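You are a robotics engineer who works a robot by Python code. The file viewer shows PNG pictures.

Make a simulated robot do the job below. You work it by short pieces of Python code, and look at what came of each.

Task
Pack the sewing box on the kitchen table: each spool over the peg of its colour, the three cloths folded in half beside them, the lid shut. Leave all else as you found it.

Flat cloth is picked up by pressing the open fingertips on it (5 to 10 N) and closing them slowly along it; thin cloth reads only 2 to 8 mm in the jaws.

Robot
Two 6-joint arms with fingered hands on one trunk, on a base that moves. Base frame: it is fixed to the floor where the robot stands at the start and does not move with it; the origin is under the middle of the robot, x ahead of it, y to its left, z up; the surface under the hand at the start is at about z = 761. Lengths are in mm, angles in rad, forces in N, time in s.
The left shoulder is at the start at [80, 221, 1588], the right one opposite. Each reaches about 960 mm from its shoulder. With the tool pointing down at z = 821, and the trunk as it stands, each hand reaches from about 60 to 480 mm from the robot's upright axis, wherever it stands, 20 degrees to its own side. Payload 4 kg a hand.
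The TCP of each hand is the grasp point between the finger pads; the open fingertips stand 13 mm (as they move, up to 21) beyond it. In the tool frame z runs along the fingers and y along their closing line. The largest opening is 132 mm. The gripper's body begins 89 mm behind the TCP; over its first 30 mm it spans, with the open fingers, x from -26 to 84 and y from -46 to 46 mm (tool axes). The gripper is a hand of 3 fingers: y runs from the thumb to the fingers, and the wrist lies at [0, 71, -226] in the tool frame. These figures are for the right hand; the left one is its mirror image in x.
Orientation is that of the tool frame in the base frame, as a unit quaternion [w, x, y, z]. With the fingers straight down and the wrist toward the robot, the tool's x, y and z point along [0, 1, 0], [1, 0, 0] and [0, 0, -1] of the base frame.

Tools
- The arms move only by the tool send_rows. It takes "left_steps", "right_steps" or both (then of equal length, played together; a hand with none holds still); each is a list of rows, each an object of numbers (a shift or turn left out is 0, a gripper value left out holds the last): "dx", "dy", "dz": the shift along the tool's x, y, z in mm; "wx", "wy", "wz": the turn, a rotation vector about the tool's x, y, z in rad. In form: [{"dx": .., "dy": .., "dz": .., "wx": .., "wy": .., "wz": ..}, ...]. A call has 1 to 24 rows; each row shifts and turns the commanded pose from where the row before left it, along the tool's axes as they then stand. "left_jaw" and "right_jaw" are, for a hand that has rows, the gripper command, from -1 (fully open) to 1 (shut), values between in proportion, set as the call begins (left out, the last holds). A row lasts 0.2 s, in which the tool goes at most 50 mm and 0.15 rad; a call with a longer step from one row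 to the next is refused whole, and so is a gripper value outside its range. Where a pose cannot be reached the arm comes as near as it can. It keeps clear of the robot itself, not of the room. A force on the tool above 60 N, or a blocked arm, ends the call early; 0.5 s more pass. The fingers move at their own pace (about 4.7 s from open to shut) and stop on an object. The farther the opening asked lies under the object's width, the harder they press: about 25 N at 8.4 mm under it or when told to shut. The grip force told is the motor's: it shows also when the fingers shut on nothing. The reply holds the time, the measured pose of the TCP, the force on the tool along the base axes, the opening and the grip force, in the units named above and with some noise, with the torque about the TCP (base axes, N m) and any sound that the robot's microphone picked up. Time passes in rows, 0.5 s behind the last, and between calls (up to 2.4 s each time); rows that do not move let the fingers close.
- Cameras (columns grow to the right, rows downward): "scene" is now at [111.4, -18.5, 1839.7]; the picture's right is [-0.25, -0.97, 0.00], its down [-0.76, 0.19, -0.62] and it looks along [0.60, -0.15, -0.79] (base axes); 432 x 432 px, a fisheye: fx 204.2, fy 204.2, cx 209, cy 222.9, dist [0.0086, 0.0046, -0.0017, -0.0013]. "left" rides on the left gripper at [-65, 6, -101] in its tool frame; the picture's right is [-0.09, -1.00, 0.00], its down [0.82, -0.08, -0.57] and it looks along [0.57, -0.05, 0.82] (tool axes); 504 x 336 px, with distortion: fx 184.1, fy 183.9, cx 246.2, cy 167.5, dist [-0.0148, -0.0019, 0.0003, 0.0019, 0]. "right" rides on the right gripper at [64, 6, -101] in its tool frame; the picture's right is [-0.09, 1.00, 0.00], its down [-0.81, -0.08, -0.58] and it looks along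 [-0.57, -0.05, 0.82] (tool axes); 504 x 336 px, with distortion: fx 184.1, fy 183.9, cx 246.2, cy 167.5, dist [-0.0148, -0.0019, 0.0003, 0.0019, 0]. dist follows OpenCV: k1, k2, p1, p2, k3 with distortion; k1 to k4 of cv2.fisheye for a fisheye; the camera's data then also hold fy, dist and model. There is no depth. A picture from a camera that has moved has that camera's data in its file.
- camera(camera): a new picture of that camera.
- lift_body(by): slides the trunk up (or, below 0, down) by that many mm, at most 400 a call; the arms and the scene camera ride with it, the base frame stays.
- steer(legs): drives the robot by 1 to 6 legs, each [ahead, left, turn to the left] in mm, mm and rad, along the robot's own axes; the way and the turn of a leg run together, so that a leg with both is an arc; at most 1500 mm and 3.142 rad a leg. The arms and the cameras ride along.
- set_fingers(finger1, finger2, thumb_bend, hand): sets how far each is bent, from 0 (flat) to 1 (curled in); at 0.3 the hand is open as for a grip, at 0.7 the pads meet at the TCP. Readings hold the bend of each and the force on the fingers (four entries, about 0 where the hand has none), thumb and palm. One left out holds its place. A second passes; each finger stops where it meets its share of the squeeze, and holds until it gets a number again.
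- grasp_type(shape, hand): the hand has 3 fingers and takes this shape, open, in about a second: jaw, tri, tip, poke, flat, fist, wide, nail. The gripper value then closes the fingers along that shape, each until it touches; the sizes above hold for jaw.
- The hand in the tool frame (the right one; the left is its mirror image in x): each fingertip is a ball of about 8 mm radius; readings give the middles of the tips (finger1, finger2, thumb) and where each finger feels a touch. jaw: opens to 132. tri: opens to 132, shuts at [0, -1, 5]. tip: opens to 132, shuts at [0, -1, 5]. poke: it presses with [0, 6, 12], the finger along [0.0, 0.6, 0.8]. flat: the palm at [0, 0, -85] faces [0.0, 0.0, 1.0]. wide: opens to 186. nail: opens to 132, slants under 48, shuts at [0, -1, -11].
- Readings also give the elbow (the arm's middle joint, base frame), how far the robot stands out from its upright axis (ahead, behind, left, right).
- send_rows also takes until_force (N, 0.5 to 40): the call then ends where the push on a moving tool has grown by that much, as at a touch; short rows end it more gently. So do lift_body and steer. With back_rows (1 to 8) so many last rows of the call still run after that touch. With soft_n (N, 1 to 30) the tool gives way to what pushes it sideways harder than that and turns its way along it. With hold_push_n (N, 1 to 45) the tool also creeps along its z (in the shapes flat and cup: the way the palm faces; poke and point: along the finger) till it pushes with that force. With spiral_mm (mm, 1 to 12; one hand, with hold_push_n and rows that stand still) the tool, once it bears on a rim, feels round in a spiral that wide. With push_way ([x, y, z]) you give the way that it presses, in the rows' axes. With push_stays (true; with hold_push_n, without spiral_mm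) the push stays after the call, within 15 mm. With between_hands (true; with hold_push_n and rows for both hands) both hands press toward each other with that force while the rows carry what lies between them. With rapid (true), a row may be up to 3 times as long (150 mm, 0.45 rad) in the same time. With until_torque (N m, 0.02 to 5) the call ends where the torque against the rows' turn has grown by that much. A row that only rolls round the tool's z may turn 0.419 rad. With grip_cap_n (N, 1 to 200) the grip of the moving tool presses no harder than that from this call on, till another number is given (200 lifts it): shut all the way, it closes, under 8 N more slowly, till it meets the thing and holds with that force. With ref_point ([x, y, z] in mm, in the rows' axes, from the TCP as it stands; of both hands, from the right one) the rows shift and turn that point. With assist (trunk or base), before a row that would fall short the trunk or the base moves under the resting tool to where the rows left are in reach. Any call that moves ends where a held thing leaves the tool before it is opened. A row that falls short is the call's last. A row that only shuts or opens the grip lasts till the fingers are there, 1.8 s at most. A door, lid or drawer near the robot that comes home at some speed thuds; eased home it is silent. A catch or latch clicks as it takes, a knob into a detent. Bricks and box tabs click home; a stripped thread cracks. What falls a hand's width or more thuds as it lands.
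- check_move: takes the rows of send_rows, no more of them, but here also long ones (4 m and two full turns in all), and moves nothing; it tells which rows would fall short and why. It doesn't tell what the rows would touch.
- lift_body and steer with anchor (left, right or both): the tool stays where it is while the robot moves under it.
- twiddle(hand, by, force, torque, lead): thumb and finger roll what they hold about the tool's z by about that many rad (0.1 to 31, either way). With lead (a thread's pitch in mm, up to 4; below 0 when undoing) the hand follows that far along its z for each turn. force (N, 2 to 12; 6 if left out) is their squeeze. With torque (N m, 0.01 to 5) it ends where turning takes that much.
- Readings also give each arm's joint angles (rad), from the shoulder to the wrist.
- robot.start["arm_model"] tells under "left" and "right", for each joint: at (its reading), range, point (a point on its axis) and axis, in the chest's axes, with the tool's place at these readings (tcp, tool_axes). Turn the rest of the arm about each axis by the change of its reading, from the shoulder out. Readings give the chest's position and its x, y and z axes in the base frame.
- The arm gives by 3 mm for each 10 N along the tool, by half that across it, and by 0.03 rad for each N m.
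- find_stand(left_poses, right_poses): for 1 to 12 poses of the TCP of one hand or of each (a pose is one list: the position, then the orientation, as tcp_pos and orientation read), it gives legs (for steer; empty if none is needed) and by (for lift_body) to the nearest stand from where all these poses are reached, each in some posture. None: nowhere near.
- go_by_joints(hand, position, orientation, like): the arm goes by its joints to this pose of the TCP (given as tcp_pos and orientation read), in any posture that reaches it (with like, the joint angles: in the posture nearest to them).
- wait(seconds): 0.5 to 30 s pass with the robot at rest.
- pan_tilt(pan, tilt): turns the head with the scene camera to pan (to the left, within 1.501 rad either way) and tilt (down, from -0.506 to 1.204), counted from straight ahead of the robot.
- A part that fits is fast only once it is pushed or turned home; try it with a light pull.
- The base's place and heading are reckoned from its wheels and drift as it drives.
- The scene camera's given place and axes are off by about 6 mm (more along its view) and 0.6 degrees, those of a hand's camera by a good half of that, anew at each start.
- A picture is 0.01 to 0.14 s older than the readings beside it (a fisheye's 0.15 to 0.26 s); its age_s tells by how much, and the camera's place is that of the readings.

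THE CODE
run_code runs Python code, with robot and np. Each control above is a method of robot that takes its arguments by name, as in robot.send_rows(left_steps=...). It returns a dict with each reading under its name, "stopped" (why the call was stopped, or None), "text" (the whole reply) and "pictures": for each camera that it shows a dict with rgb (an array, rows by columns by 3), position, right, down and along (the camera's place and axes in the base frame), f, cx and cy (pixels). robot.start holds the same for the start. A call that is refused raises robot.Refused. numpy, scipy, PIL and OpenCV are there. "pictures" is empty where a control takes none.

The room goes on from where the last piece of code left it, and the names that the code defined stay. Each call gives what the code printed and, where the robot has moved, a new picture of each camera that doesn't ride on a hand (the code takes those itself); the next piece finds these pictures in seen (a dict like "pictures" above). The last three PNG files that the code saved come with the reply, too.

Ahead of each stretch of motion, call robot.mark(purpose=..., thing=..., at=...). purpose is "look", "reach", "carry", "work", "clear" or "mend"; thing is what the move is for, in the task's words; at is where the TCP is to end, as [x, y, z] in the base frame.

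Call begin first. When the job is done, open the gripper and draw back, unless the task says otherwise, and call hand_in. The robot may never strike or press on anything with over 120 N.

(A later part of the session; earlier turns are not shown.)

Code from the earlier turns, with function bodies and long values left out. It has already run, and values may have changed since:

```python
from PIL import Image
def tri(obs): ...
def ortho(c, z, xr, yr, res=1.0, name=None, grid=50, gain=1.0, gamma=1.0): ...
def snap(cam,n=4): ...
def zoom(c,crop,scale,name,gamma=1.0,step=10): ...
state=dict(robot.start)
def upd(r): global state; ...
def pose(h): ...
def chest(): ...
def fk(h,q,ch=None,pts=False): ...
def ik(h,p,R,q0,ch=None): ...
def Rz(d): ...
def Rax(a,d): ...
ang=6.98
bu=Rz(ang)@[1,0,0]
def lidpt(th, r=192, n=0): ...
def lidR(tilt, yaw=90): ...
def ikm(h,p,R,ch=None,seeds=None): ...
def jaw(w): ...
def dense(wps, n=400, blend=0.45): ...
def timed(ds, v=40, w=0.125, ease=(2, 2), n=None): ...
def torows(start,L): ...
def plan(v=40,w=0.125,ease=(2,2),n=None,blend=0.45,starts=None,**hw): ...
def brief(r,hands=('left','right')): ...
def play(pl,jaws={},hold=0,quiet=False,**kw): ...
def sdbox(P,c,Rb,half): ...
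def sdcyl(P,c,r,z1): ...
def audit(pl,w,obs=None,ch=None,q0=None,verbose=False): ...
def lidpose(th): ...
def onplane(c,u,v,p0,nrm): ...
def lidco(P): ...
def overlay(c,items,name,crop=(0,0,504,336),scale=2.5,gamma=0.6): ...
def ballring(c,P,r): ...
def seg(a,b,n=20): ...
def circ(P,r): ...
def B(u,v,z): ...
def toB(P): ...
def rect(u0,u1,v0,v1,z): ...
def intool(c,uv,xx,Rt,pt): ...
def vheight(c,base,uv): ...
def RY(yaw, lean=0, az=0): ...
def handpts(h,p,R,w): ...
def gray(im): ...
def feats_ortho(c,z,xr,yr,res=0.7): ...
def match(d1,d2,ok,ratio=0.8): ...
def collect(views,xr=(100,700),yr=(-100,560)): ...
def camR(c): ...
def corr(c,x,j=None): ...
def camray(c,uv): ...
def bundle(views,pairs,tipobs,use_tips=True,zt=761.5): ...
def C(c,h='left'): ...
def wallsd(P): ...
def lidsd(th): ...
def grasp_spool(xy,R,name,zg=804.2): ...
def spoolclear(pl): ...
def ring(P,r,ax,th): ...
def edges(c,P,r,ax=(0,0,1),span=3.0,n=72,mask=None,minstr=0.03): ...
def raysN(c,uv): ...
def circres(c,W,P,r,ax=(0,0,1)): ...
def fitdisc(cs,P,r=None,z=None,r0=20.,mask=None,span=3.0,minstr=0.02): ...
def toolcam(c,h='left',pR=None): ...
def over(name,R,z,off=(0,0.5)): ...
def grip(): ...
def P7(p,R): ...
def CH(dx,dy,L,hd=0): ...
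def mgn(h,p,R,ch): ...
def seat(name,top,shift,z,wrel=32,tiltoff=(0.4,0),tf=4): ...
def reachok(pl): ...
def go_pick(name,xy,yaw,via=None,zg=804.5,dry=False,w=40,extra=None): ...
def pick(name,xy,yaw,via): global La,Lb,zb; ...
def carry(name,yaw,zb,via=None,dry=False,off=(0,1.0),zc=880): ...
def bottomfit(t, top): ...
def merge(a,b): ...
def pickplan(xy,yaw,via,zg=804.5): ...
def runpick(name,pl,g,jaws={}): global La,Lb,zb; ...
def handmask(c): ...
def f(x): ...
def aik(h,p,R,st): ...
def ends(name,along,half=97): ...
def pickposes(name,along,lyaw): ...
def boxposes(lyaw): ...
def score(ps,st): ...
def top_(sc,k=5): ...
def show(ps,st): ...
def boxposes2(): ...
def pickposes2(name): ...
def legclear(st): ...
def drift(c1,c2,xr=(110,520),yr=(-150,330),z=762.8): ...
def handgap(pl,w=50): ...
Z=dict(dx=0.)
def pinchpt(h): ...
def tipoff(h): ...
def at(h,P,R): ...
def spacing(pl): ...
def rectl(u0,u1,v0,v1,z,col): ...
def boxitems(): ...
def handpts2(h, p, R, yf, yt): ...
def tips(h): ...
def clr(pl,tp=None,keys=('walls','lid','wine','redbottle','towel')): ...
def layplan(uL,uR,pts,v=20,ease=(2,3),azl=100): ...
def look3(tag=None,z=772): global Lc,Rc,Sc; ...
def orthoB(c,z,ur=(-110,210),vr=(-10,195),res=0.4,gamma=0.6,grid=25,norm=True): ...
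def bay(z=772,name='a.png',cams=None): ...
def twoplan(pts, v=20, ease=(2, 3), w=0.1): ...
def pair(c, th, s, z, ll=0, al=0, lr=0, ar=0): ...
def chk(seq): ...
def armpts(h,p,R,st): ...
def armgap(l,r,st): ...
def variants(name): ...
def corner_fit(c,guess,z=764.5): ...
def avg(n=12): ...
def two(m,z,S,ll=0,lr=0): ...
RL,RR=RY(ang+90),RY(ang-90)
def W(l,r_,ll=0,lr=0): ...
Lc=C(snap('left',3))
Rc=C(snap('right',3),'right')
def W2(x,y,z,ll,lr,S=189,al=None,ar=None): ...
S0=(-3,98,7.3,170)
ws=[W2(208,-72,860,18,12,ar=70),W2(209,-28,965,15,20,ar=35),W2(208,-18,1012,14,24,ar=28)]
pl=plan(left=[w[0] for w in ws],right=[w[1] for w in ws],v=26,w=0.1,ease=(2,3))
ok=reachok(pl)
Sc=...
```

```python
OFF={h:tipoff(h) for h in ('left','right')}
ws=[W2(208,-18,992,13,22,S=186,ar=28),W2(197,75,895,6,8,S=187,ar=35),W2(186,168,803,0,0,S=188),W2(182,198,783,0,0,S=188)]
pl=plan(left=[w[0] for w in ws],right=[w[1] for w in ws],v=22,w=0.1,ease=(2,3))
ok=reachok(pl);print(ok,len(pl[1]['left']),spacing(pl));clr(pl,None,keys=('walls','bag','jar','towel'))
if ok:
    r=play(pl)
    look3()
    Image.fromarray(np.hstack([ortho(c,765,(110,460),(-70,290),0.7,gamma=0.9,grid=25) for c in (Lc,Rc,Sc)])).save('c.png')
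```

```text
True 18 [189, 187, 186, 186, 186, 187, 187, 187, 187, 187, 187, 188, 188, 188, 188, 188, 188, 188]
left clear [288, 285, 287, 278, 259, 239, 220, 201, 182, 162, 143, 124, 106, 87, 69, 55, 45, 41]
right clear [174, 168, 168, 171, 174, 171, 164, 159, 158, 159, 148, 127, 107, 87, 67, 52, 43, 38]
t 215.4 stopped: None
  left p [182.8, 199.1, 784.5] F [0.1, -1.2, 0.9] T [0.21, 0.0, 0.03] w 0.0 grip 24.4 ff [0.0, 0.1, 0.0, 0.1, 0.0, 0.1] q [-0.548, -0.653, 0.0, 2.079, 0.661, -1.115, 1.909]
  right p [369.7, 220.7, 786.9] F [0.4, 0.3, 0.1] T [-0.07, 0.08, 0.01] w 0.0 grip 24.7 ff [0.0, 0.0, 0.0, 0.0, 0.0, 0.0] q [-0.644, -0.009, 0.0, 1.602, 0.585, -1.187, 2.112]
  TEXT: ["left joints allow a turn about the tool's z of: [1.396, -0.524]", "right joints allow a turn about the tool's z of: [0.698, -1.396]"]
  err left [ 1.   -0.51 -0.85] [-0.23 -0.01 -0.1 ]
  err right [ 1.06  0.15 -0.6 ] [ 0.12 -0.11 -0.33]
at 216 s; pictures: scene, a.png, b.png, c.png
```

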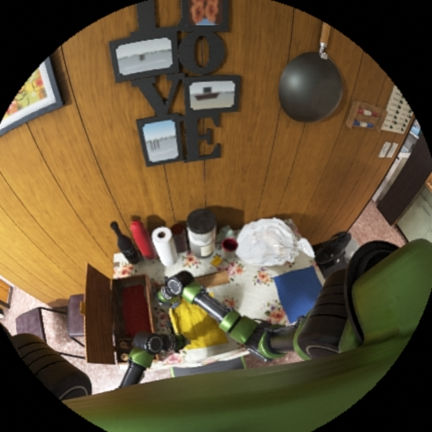

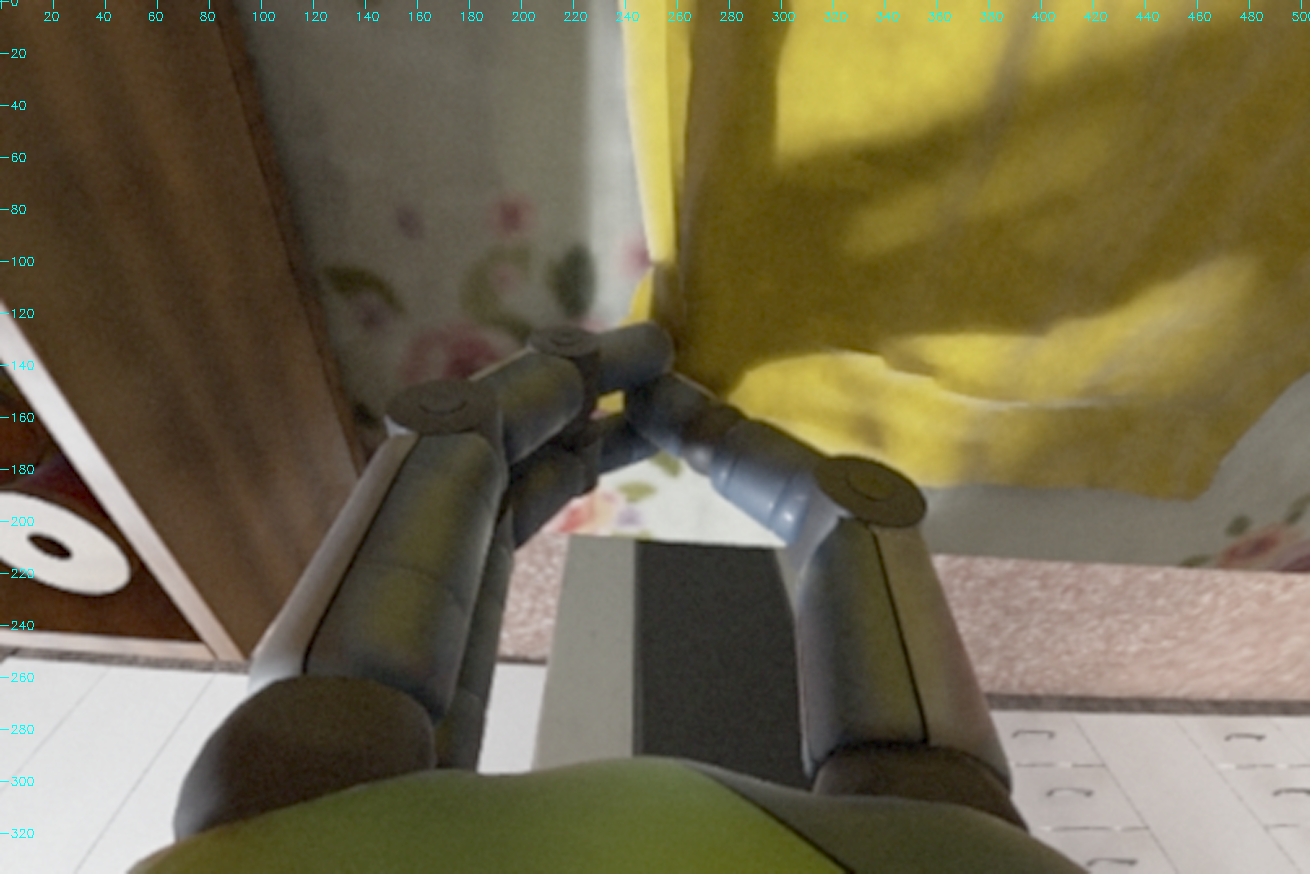

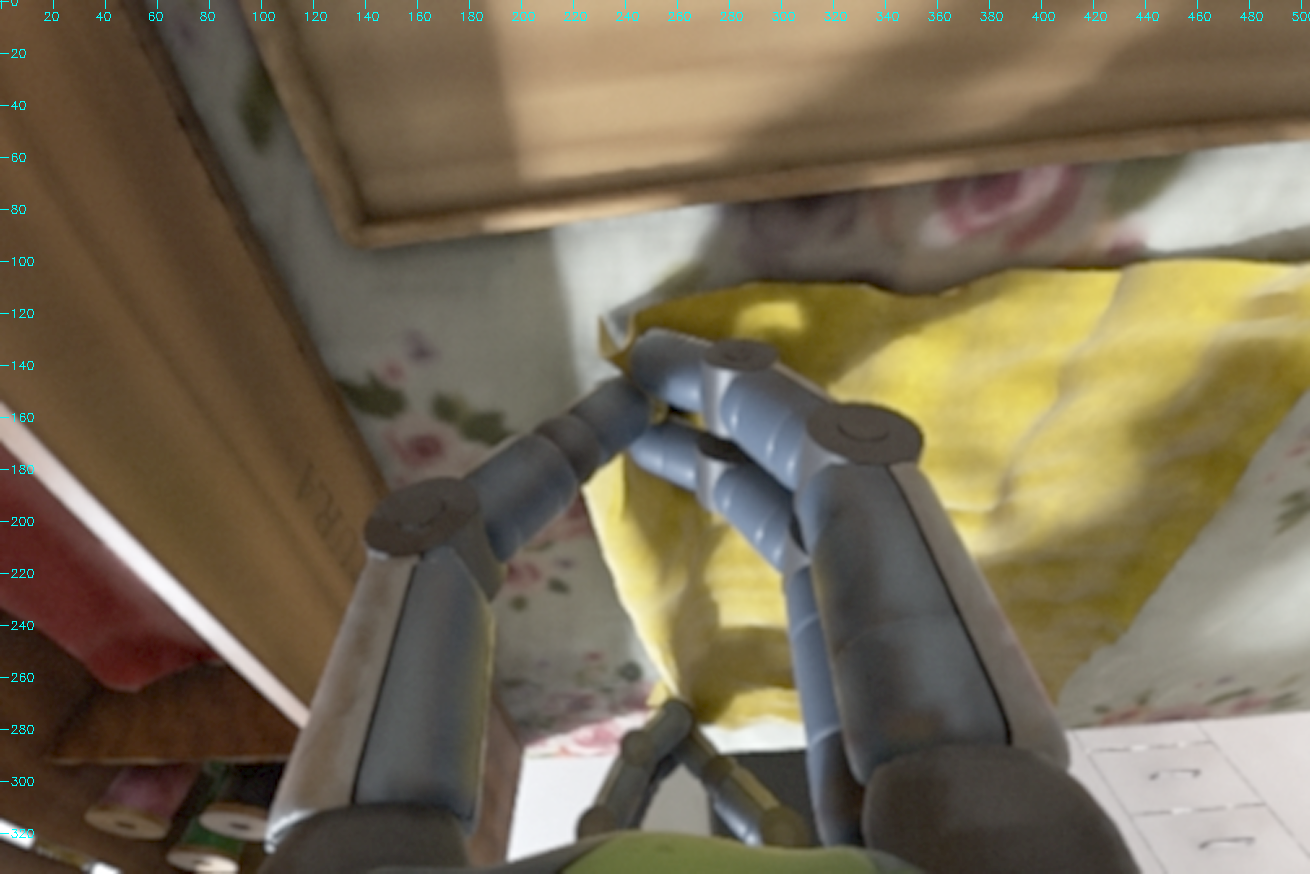

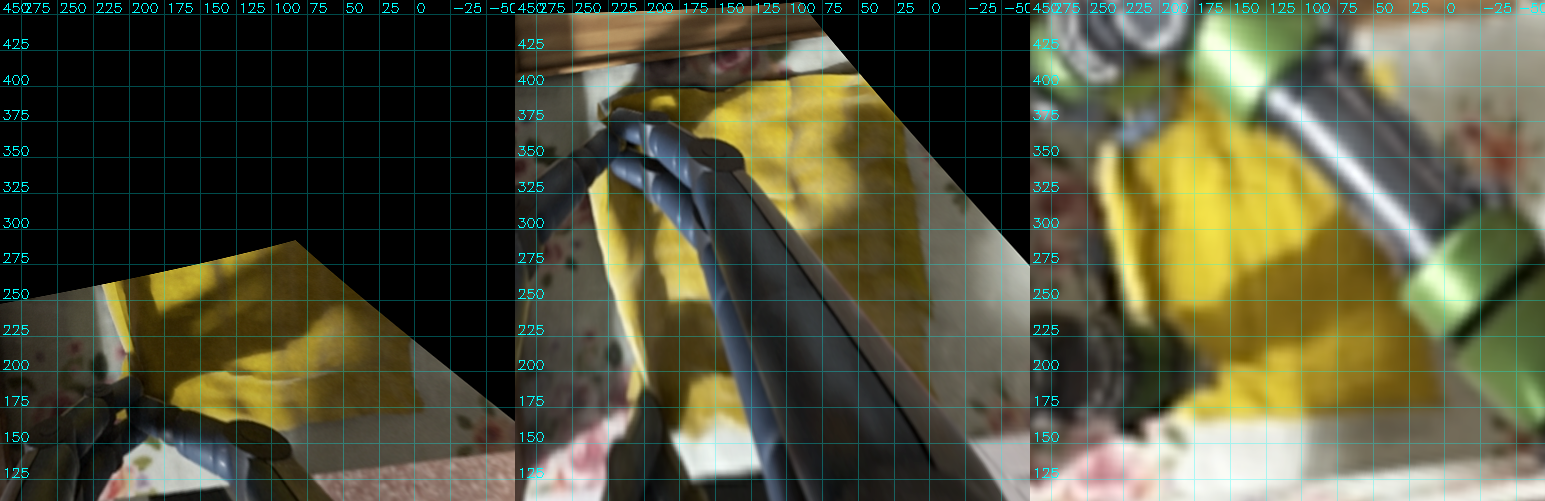

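```python
pL,_=pose('left');pR,_=pose('right')
pl=plan(left=[(pL+[0,6,22],RL),(np.array([184,170,838.]),RL),(np.array([186,124,838.]),RL)],right=[(pR+[0,6,22],RR),(np.array([376,190,838.]),RR),(np.array([380,148,838.]),RR)],v=22,ease=(2,2))
st,T=pl;T={h:[st[h]]*4+T[h] for h in T};pl=(st,T)
ok=reachok(pl);print(ok);clr(pl,(27,-27))
```

```text
True
left clear [29, 29, 29, 29, 28, 31, 44, 61, 79, 98, 109, 115]
right clear [26, 26, 26, 26, 26, 30, 47, 65, 83, 98, 108, 113]
at 216 s; pictures: scene
```

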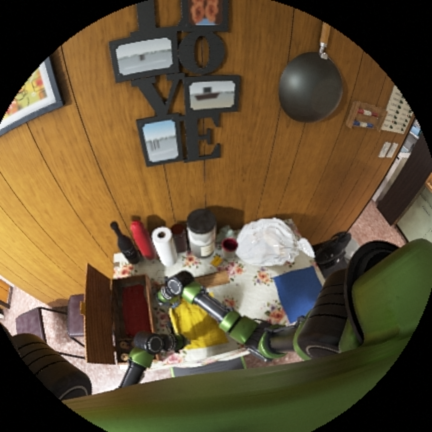

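```python
robot.mark(purpose='reach',thing='yellow cloth',at=[186,122,776])
r=play(pl,jaws={'left':jaw(38),'right':jaw(38)})
look3()
Image.fromarray(np.hstack([ortho(c,765,(120,440),(-40,280),0.62,gamma=0.9,grid=25) for c in (Lc,Rc,Sc)])).save('c.png')
```

```text
t 219.4 stopped: None
  left p [185.9, 124.5, 837.9] F [0.6, -0.5, 0.1] T [0.08, 0.13, -0.02] w 38.1 grip 0.0 ff [0.0, 0.1, 0.0, 0.1, 0.0, 0.0] q [-0.927, -0.546, 0.0, 2.185, 0.454, -1.093, 2.396]
  right p [380.3, 148.0, 837.8] F [0.1, 0.9, 0.1] T [-0.17, 0.03, 0.02] w 37.8 grip 0.0 ff [0.0, 0.0, 0.0, 0.1, 0.1, 0.0] q [-0.468, -0.106, 0.0, 1.854, 0.621, -1.417, 2.044]
  TEXT: ["left joints allow a turn about the tool's z of: [1.222, -0.349]", "right joints allow a turn about the tool's z of: [0.698, -0.873]"]
  err left [-0.1  0.5 -0.1] [-0.11 -0.01 -0.1 ]
  err right [ 0.3  0.  -0.2] [0.11 0.01 0.24]
at 219 s; pictures: scene, a.png, b.png, c.png
```

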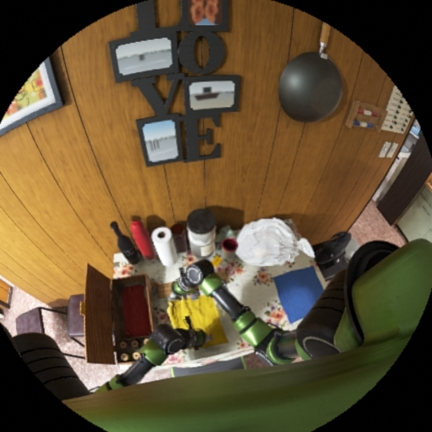

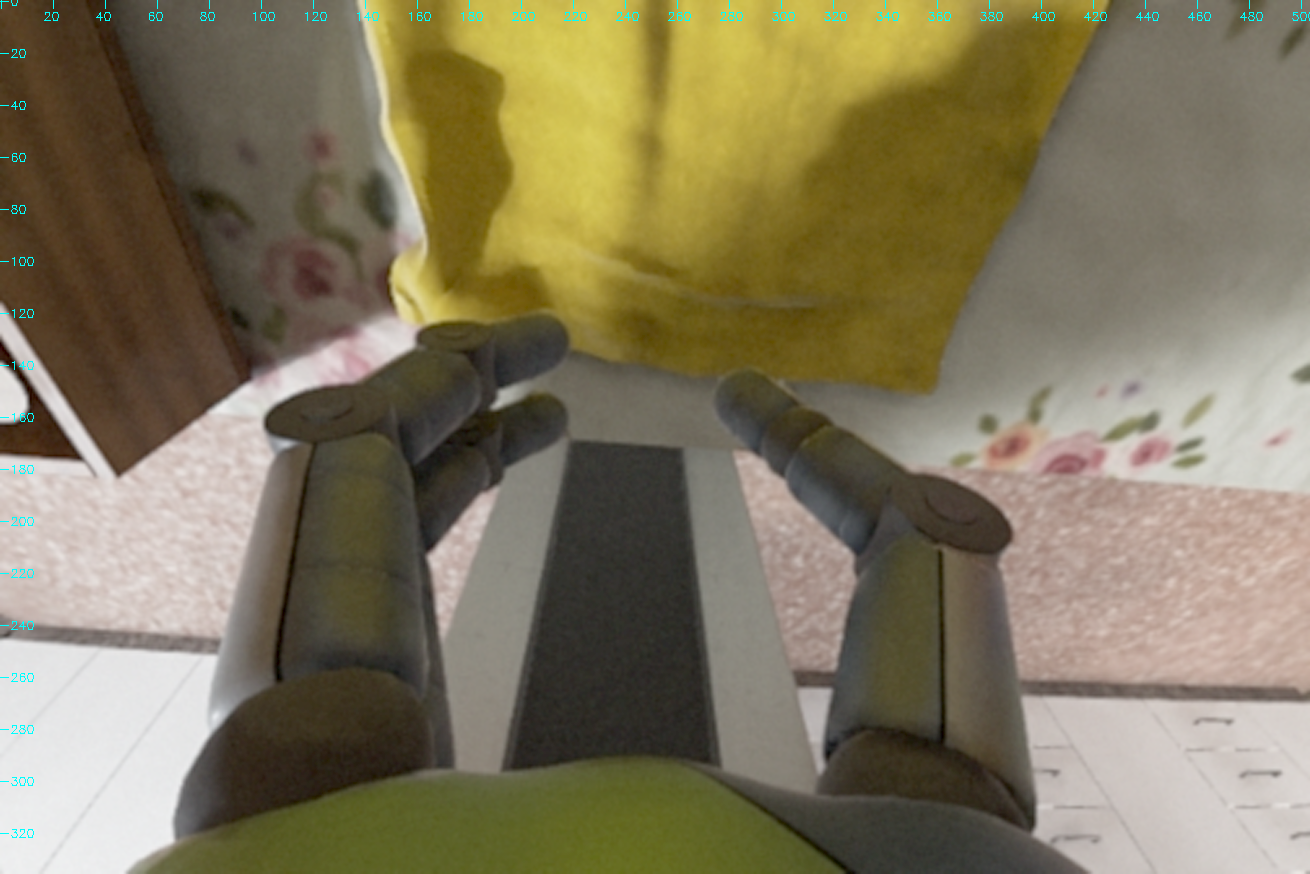

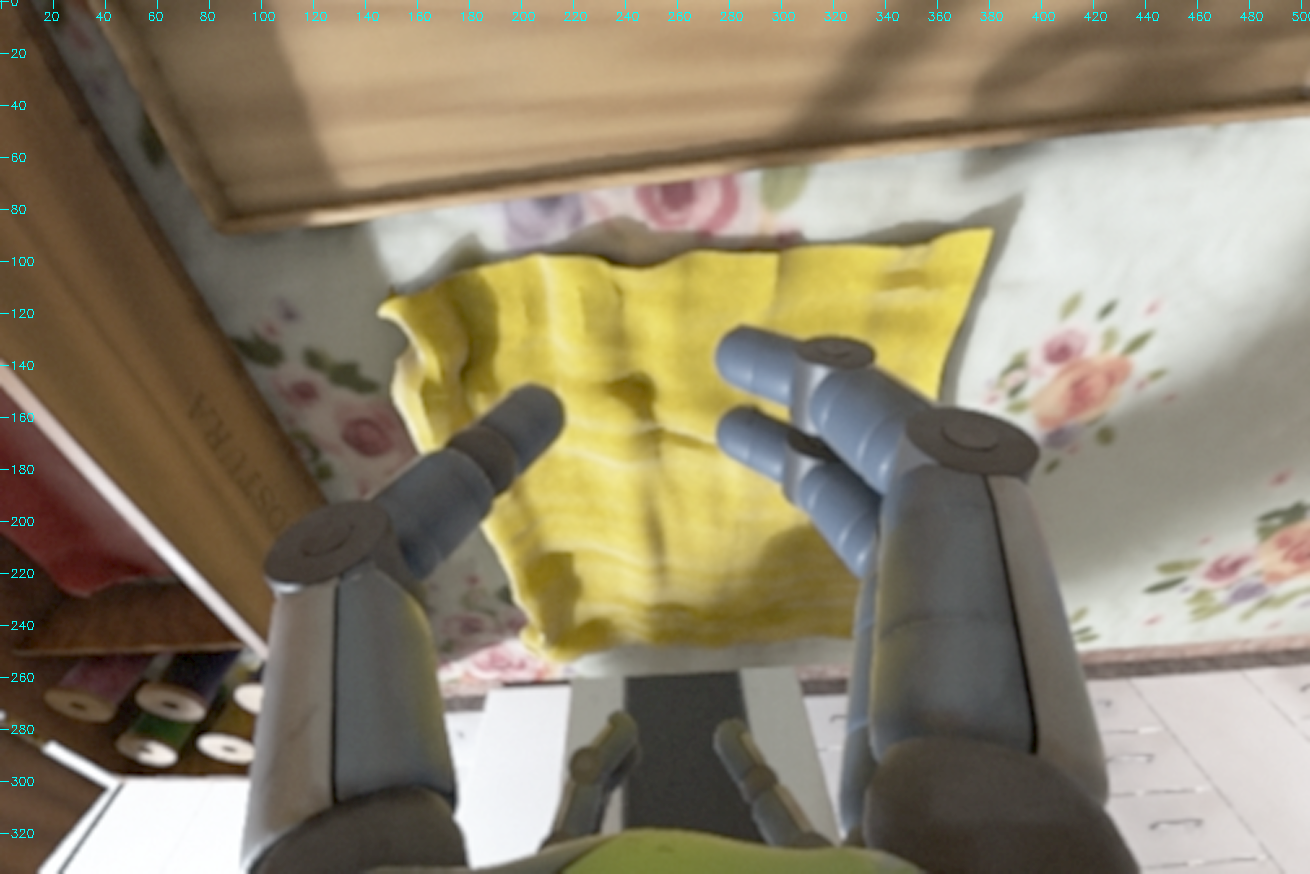

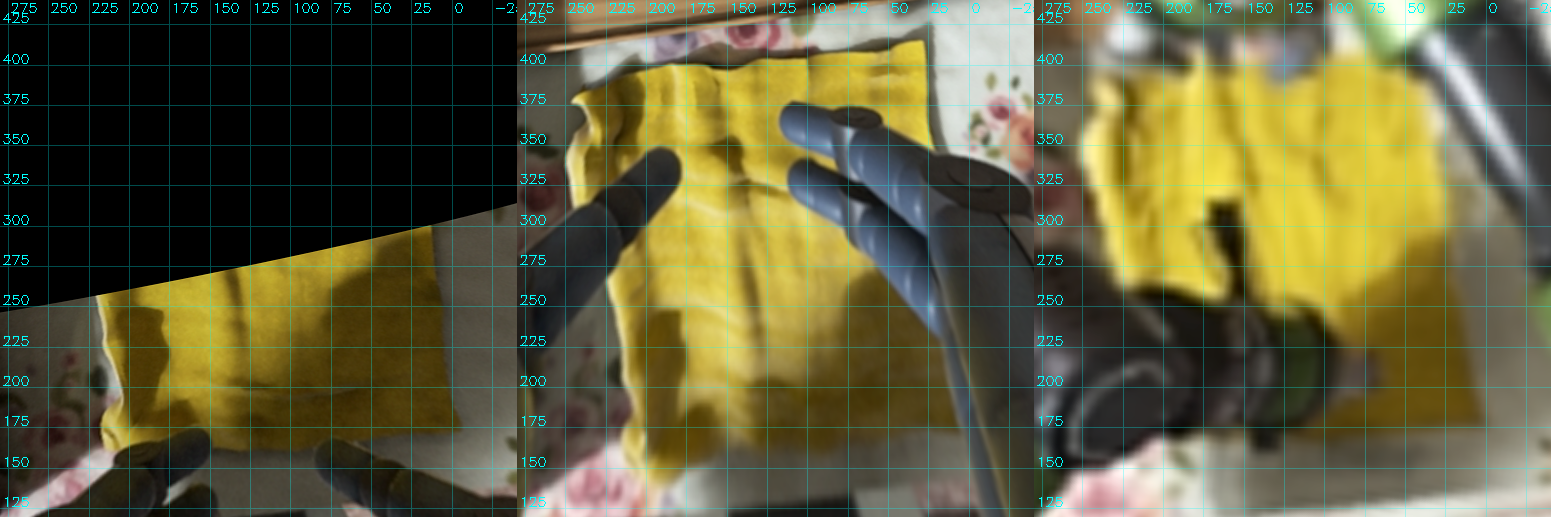

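```python
Sc=snap('scene',12)
print(drift(Rc,Sc),drift(Lc,Rc),drift(Lc,Sc))
zoom(Lc,(120,0,260,150),6,'a.png',1.1,10);zoom(Rc,(130,80,400,265),4.6,'b.png',1.3,10);zoom(Sc,(155,285,240,360),12,'c.png',1.2,10)
```

```text
0 (5, array([-1.15, -1.74]), array([3.86, 0.43])) 0
at 219 s; pictures: a.png, b.png, c.png
```

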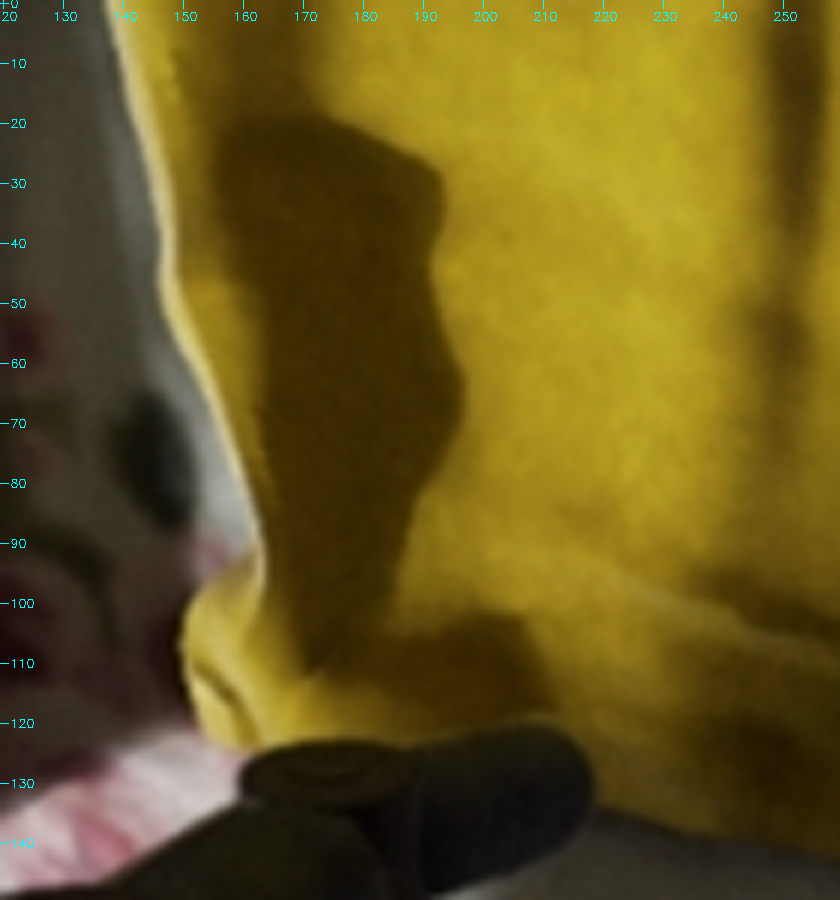

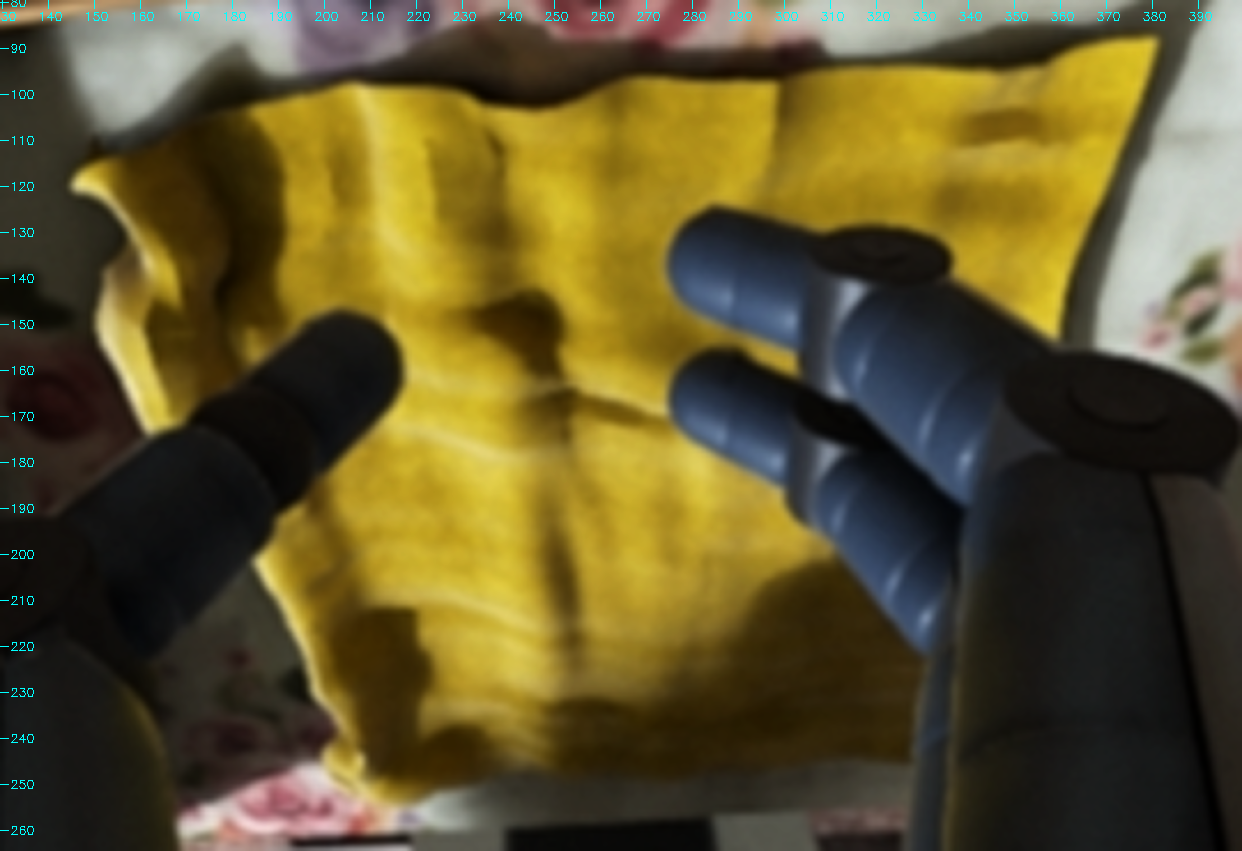

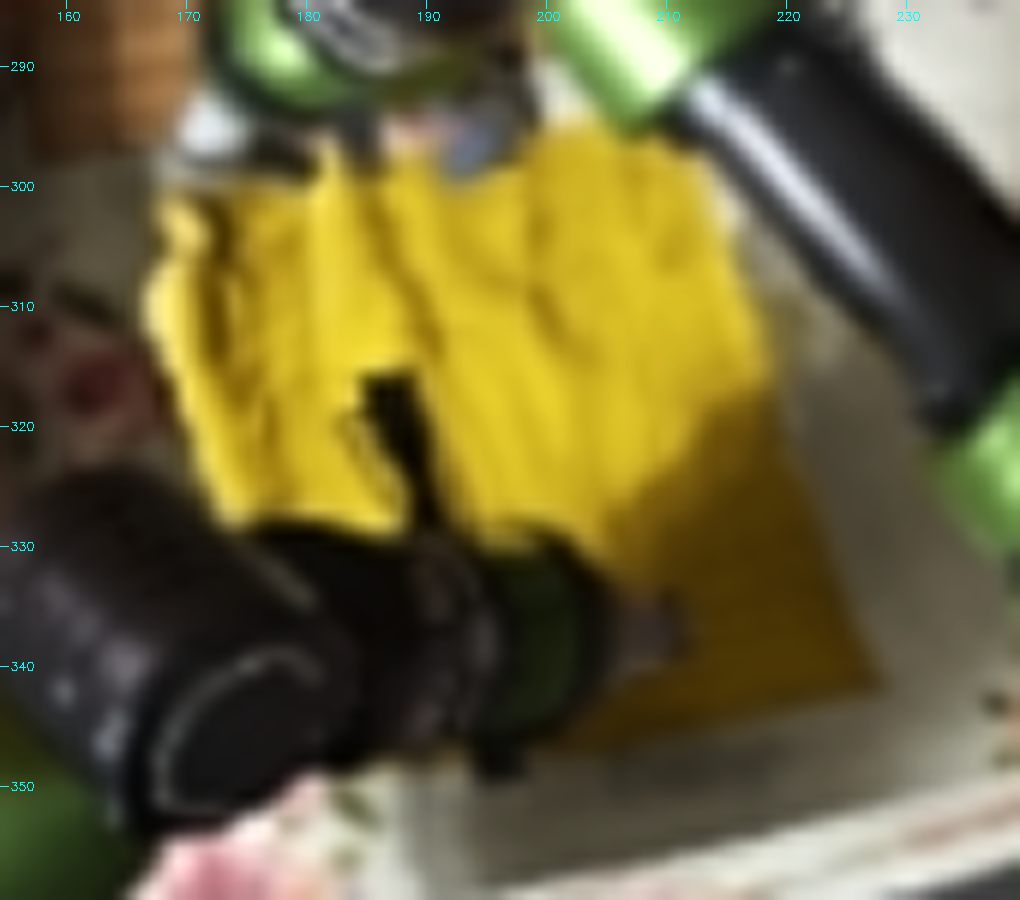

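```python
pa=np.array([183,120.]);pb=np.array([378,149.]);d=np.degrees(np.arctan2(*(pb-pa)[::-1]));print(d)
pl=plan(left=[(np.r_[pa,782],RY(d+90))],right=[(np.r_[pb,782],RY(d-90))],v=18,ease=(1,2))
ok=reachok(pl);print(ok)
if ok:
    r=play(pl,quiet=True)
    rows=[dict(dz=2.)]+[Z]*5
    r=upd(robot.send_rows(left_steps=rows,right_steps=rows,hold_push_n=6.5));brief(r)
    Lc=C(snap('left',3));Rc=C(snap('right',3),'right')
    zoom(Lc,(0,0,504,336),2.6,'a.png',1,20);zoom(Rc,(0,0,504,336),2.6,'b.png',1,20)
    Image.fromarray(np.hstack([ortho(c,765,(120,440),(-40,280),0.5,gamma=0.9,grid=25) for c in (Lc,Rc)])).save('c.png')
```

```text
8.458912400170556
True
t 222.7 stopped: None
  left p [183.2, 119.8, 775.6] F [-1.3, 0.5, 7.9] T [0.17, 0.04, 0.0] w 37.2 grip 0.1 ff [0.0, 0.0, 0.1, 0.1, 0.0, 0.0] q [-0.967, -0.522, 0.0, 1.99, 0.459, -0.911, 2.382]
  right p [377.9, 148.8, 776.3] F [0.5, -0.7, 7.5] T [-0.33, -0.08, 0.01] w 38.1 grip 0.0 ff [0.1, 0.1, 0.0, 0.0, 0.0, 0.1] q [-0.475, -0.101, 0.0, 1.67, 0.642, -1.283, 1.927]
  TEXT: ["left joints allow a turn about the tool's z of: [1.571, -0.349]", "right joints allow a turn about the tool's z of: [0.873, -1.222]"]
at 223 s; pictures: scene, a.png, b.png, c.png
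```

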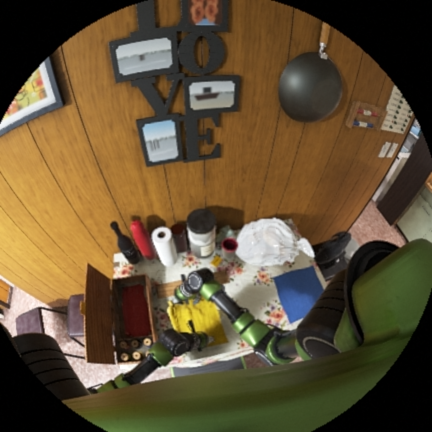

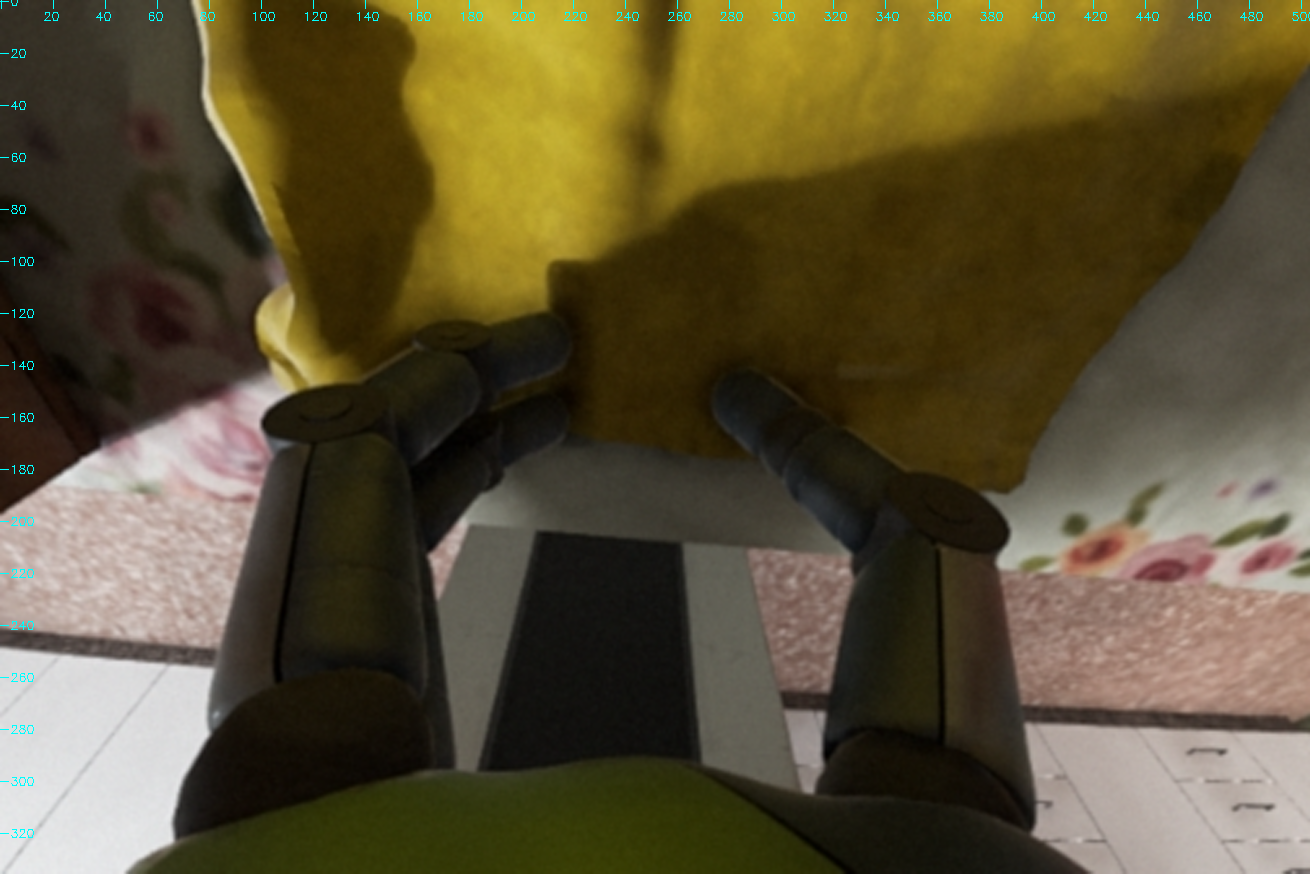

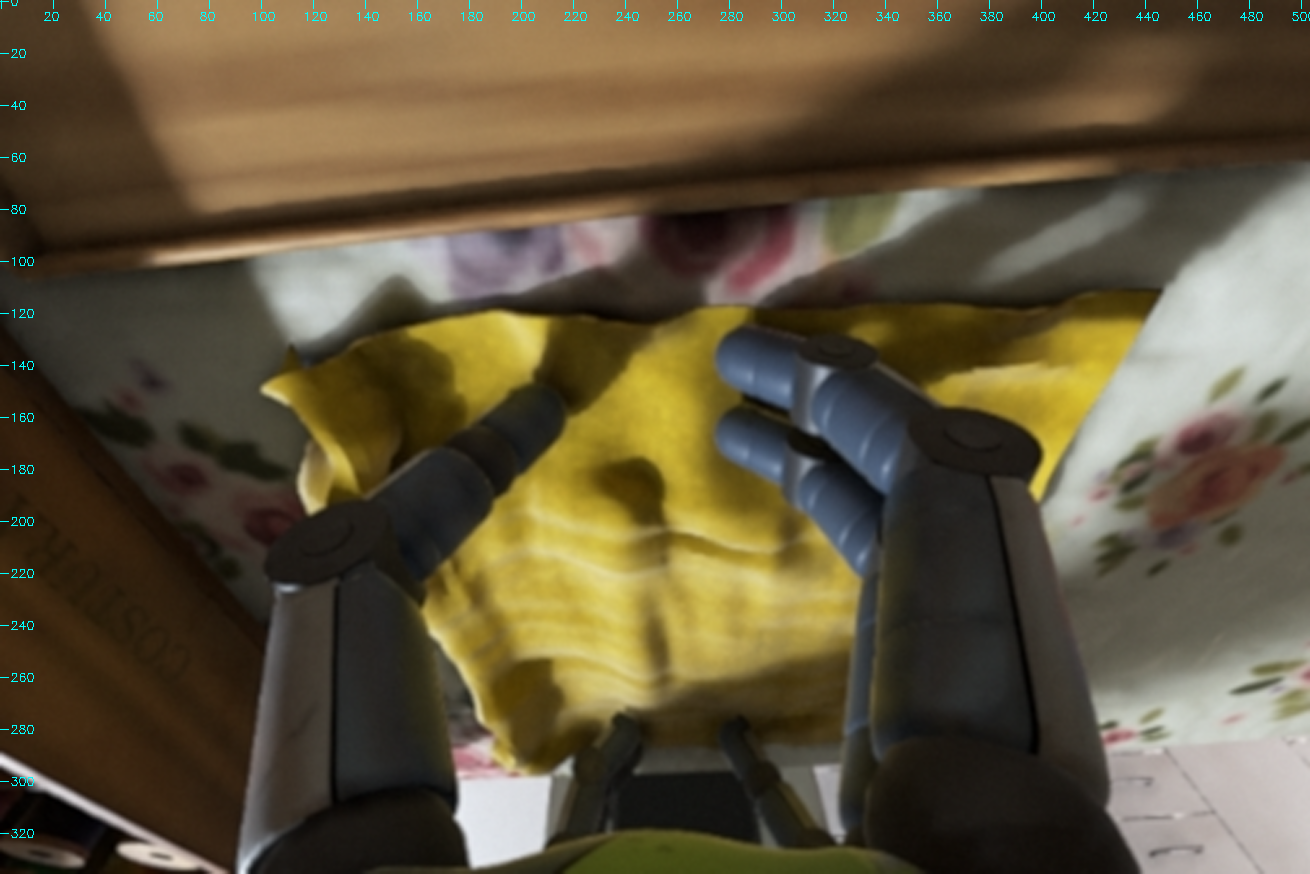

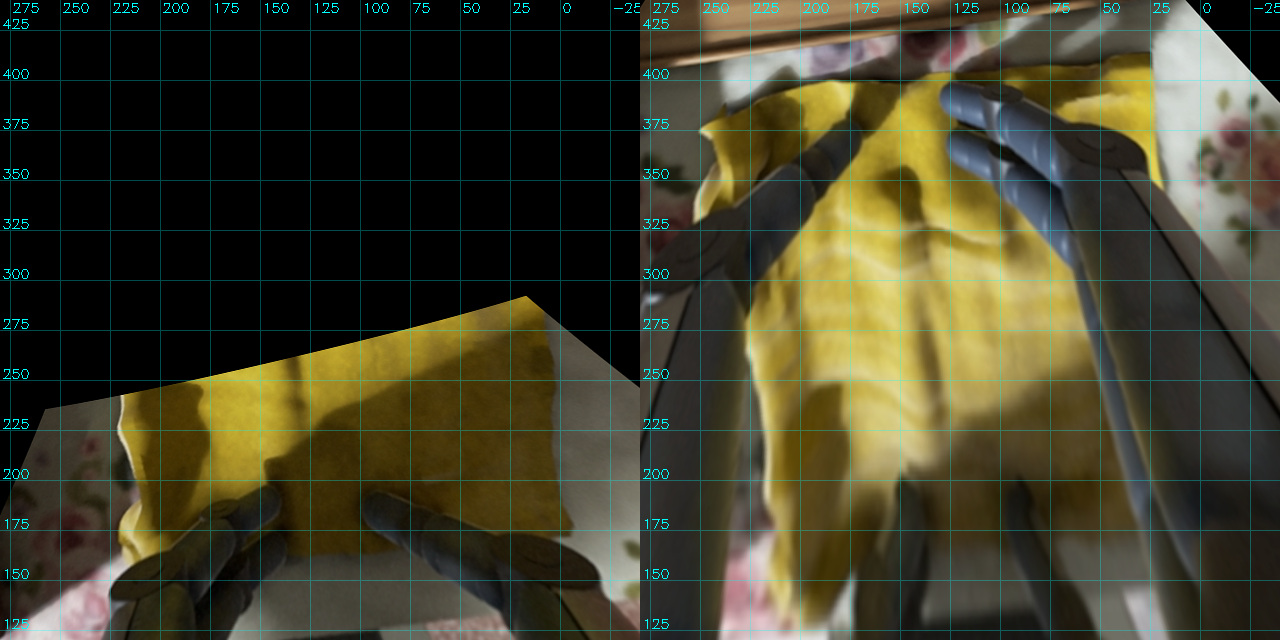

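```python
robot.mark(purpose='work',thing='yellow cloth',at=[183,120,776])
r=upd(robot.send_rows(left_steps=[dict(wx=-0.004),Z],right_steps=[dict(wx=-0.012),Z],hold_push_n=7));brief(r)
rows=[Z]*9
r=upd(robot.send_rows(left_steps=rows,right_steps=rows,left_jaw=1,right_jaw=1,hold_push_n=6.5));brief(r);print(state['left_fingertips'],state['right_fingertips'])
Lc=C(snap('left',3));Rc=C(snap('right',3),'right')
zoom(Lc,(0,0,504,336),2.6,'a.png',0.9,20);zoom(Rc,(0,0,504,336),2.6,'b.png',0.9,20)
Image.fromarray(np.hstack([ortho(c,765,(120,440),(-40,280),0.5,gamma=0.9,grid=25) for c in (Lc,Rc)])).save('c.png')
print(pinchpt('left'),pinchpt('right'))
```

```text
t 223.5 stopped: None
  left p [183.2, 120.0, 775.6] F [-1.5, 0.6, 7.4] T [0.12, 0.02, 0.0] w 37.5 grip 0.1 ff [0.0, 0.0, 0.0, 0.0, 0.0, 0.0] q [-0.97, -0.52, 0.0, 1.99, 0.449, -0.915, 2.391]
  right p [377.8, 149.2, 776.1] F [0.1, -0.1, 5.6] T [-0.17, -0.03, 0.0] w 37.8 grip 0.1 ff [0.0, 0.1, 0.1, 0.1, 0.7, 0.1] q [-0.482, -0.099, 0.0, 1.669, 0.63, -1.281, 1.937]
  TEXT: ["left joints allow a turn about the tool's z of: [1.571, -0.349]", "right joints allow a turn about the tool's z of: [0.873, -1.222]"]
t 227.5 stopped: None
  left p [183.1, 120.1, 775.2] F [0.6, 2.1, 6.5] T [0.2, -0.01, 0.03] w 0.6 grip 25.0 ff [0.1, 0.0, 0.0, 0.0, 0.0, 0.0] q [-0.976, -0.518, 0.0, 1.99, 0.442, -0.913, 2.398]
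  right p [377.6, 148.9, 776.9] F [-2.1, -1.7, 7.2] T [-0.28, -0.1, -0.02] w 0.0 grip 24.6 ff [0.0, 0.1, 0.0, 0.0, 0.0, 0.0] q [-0.482, -0.099, 0.0, 1.67, 0.628, -1.285, 1.941]
  TEXT: ["left joints allow a turn about the tool's z of: [1.571, -0.349]", "right joints allow a turn about the tool's z of: [0.873, -1.222]"]
[[-12.3, 3.7, 5.3], [12.3, 4.9, 5.4], [0.2, -10.1, 2.6]] [[11.7, 8.0, 5.2], [-12.0, 4.9, 5.2], [-0.3, -4.2, 3.0]]
[183.45 117.26 771.2 ] [377.55 147.69 772.82]
at 228 s; pictures: scene, a.png, b.png, c.png
```

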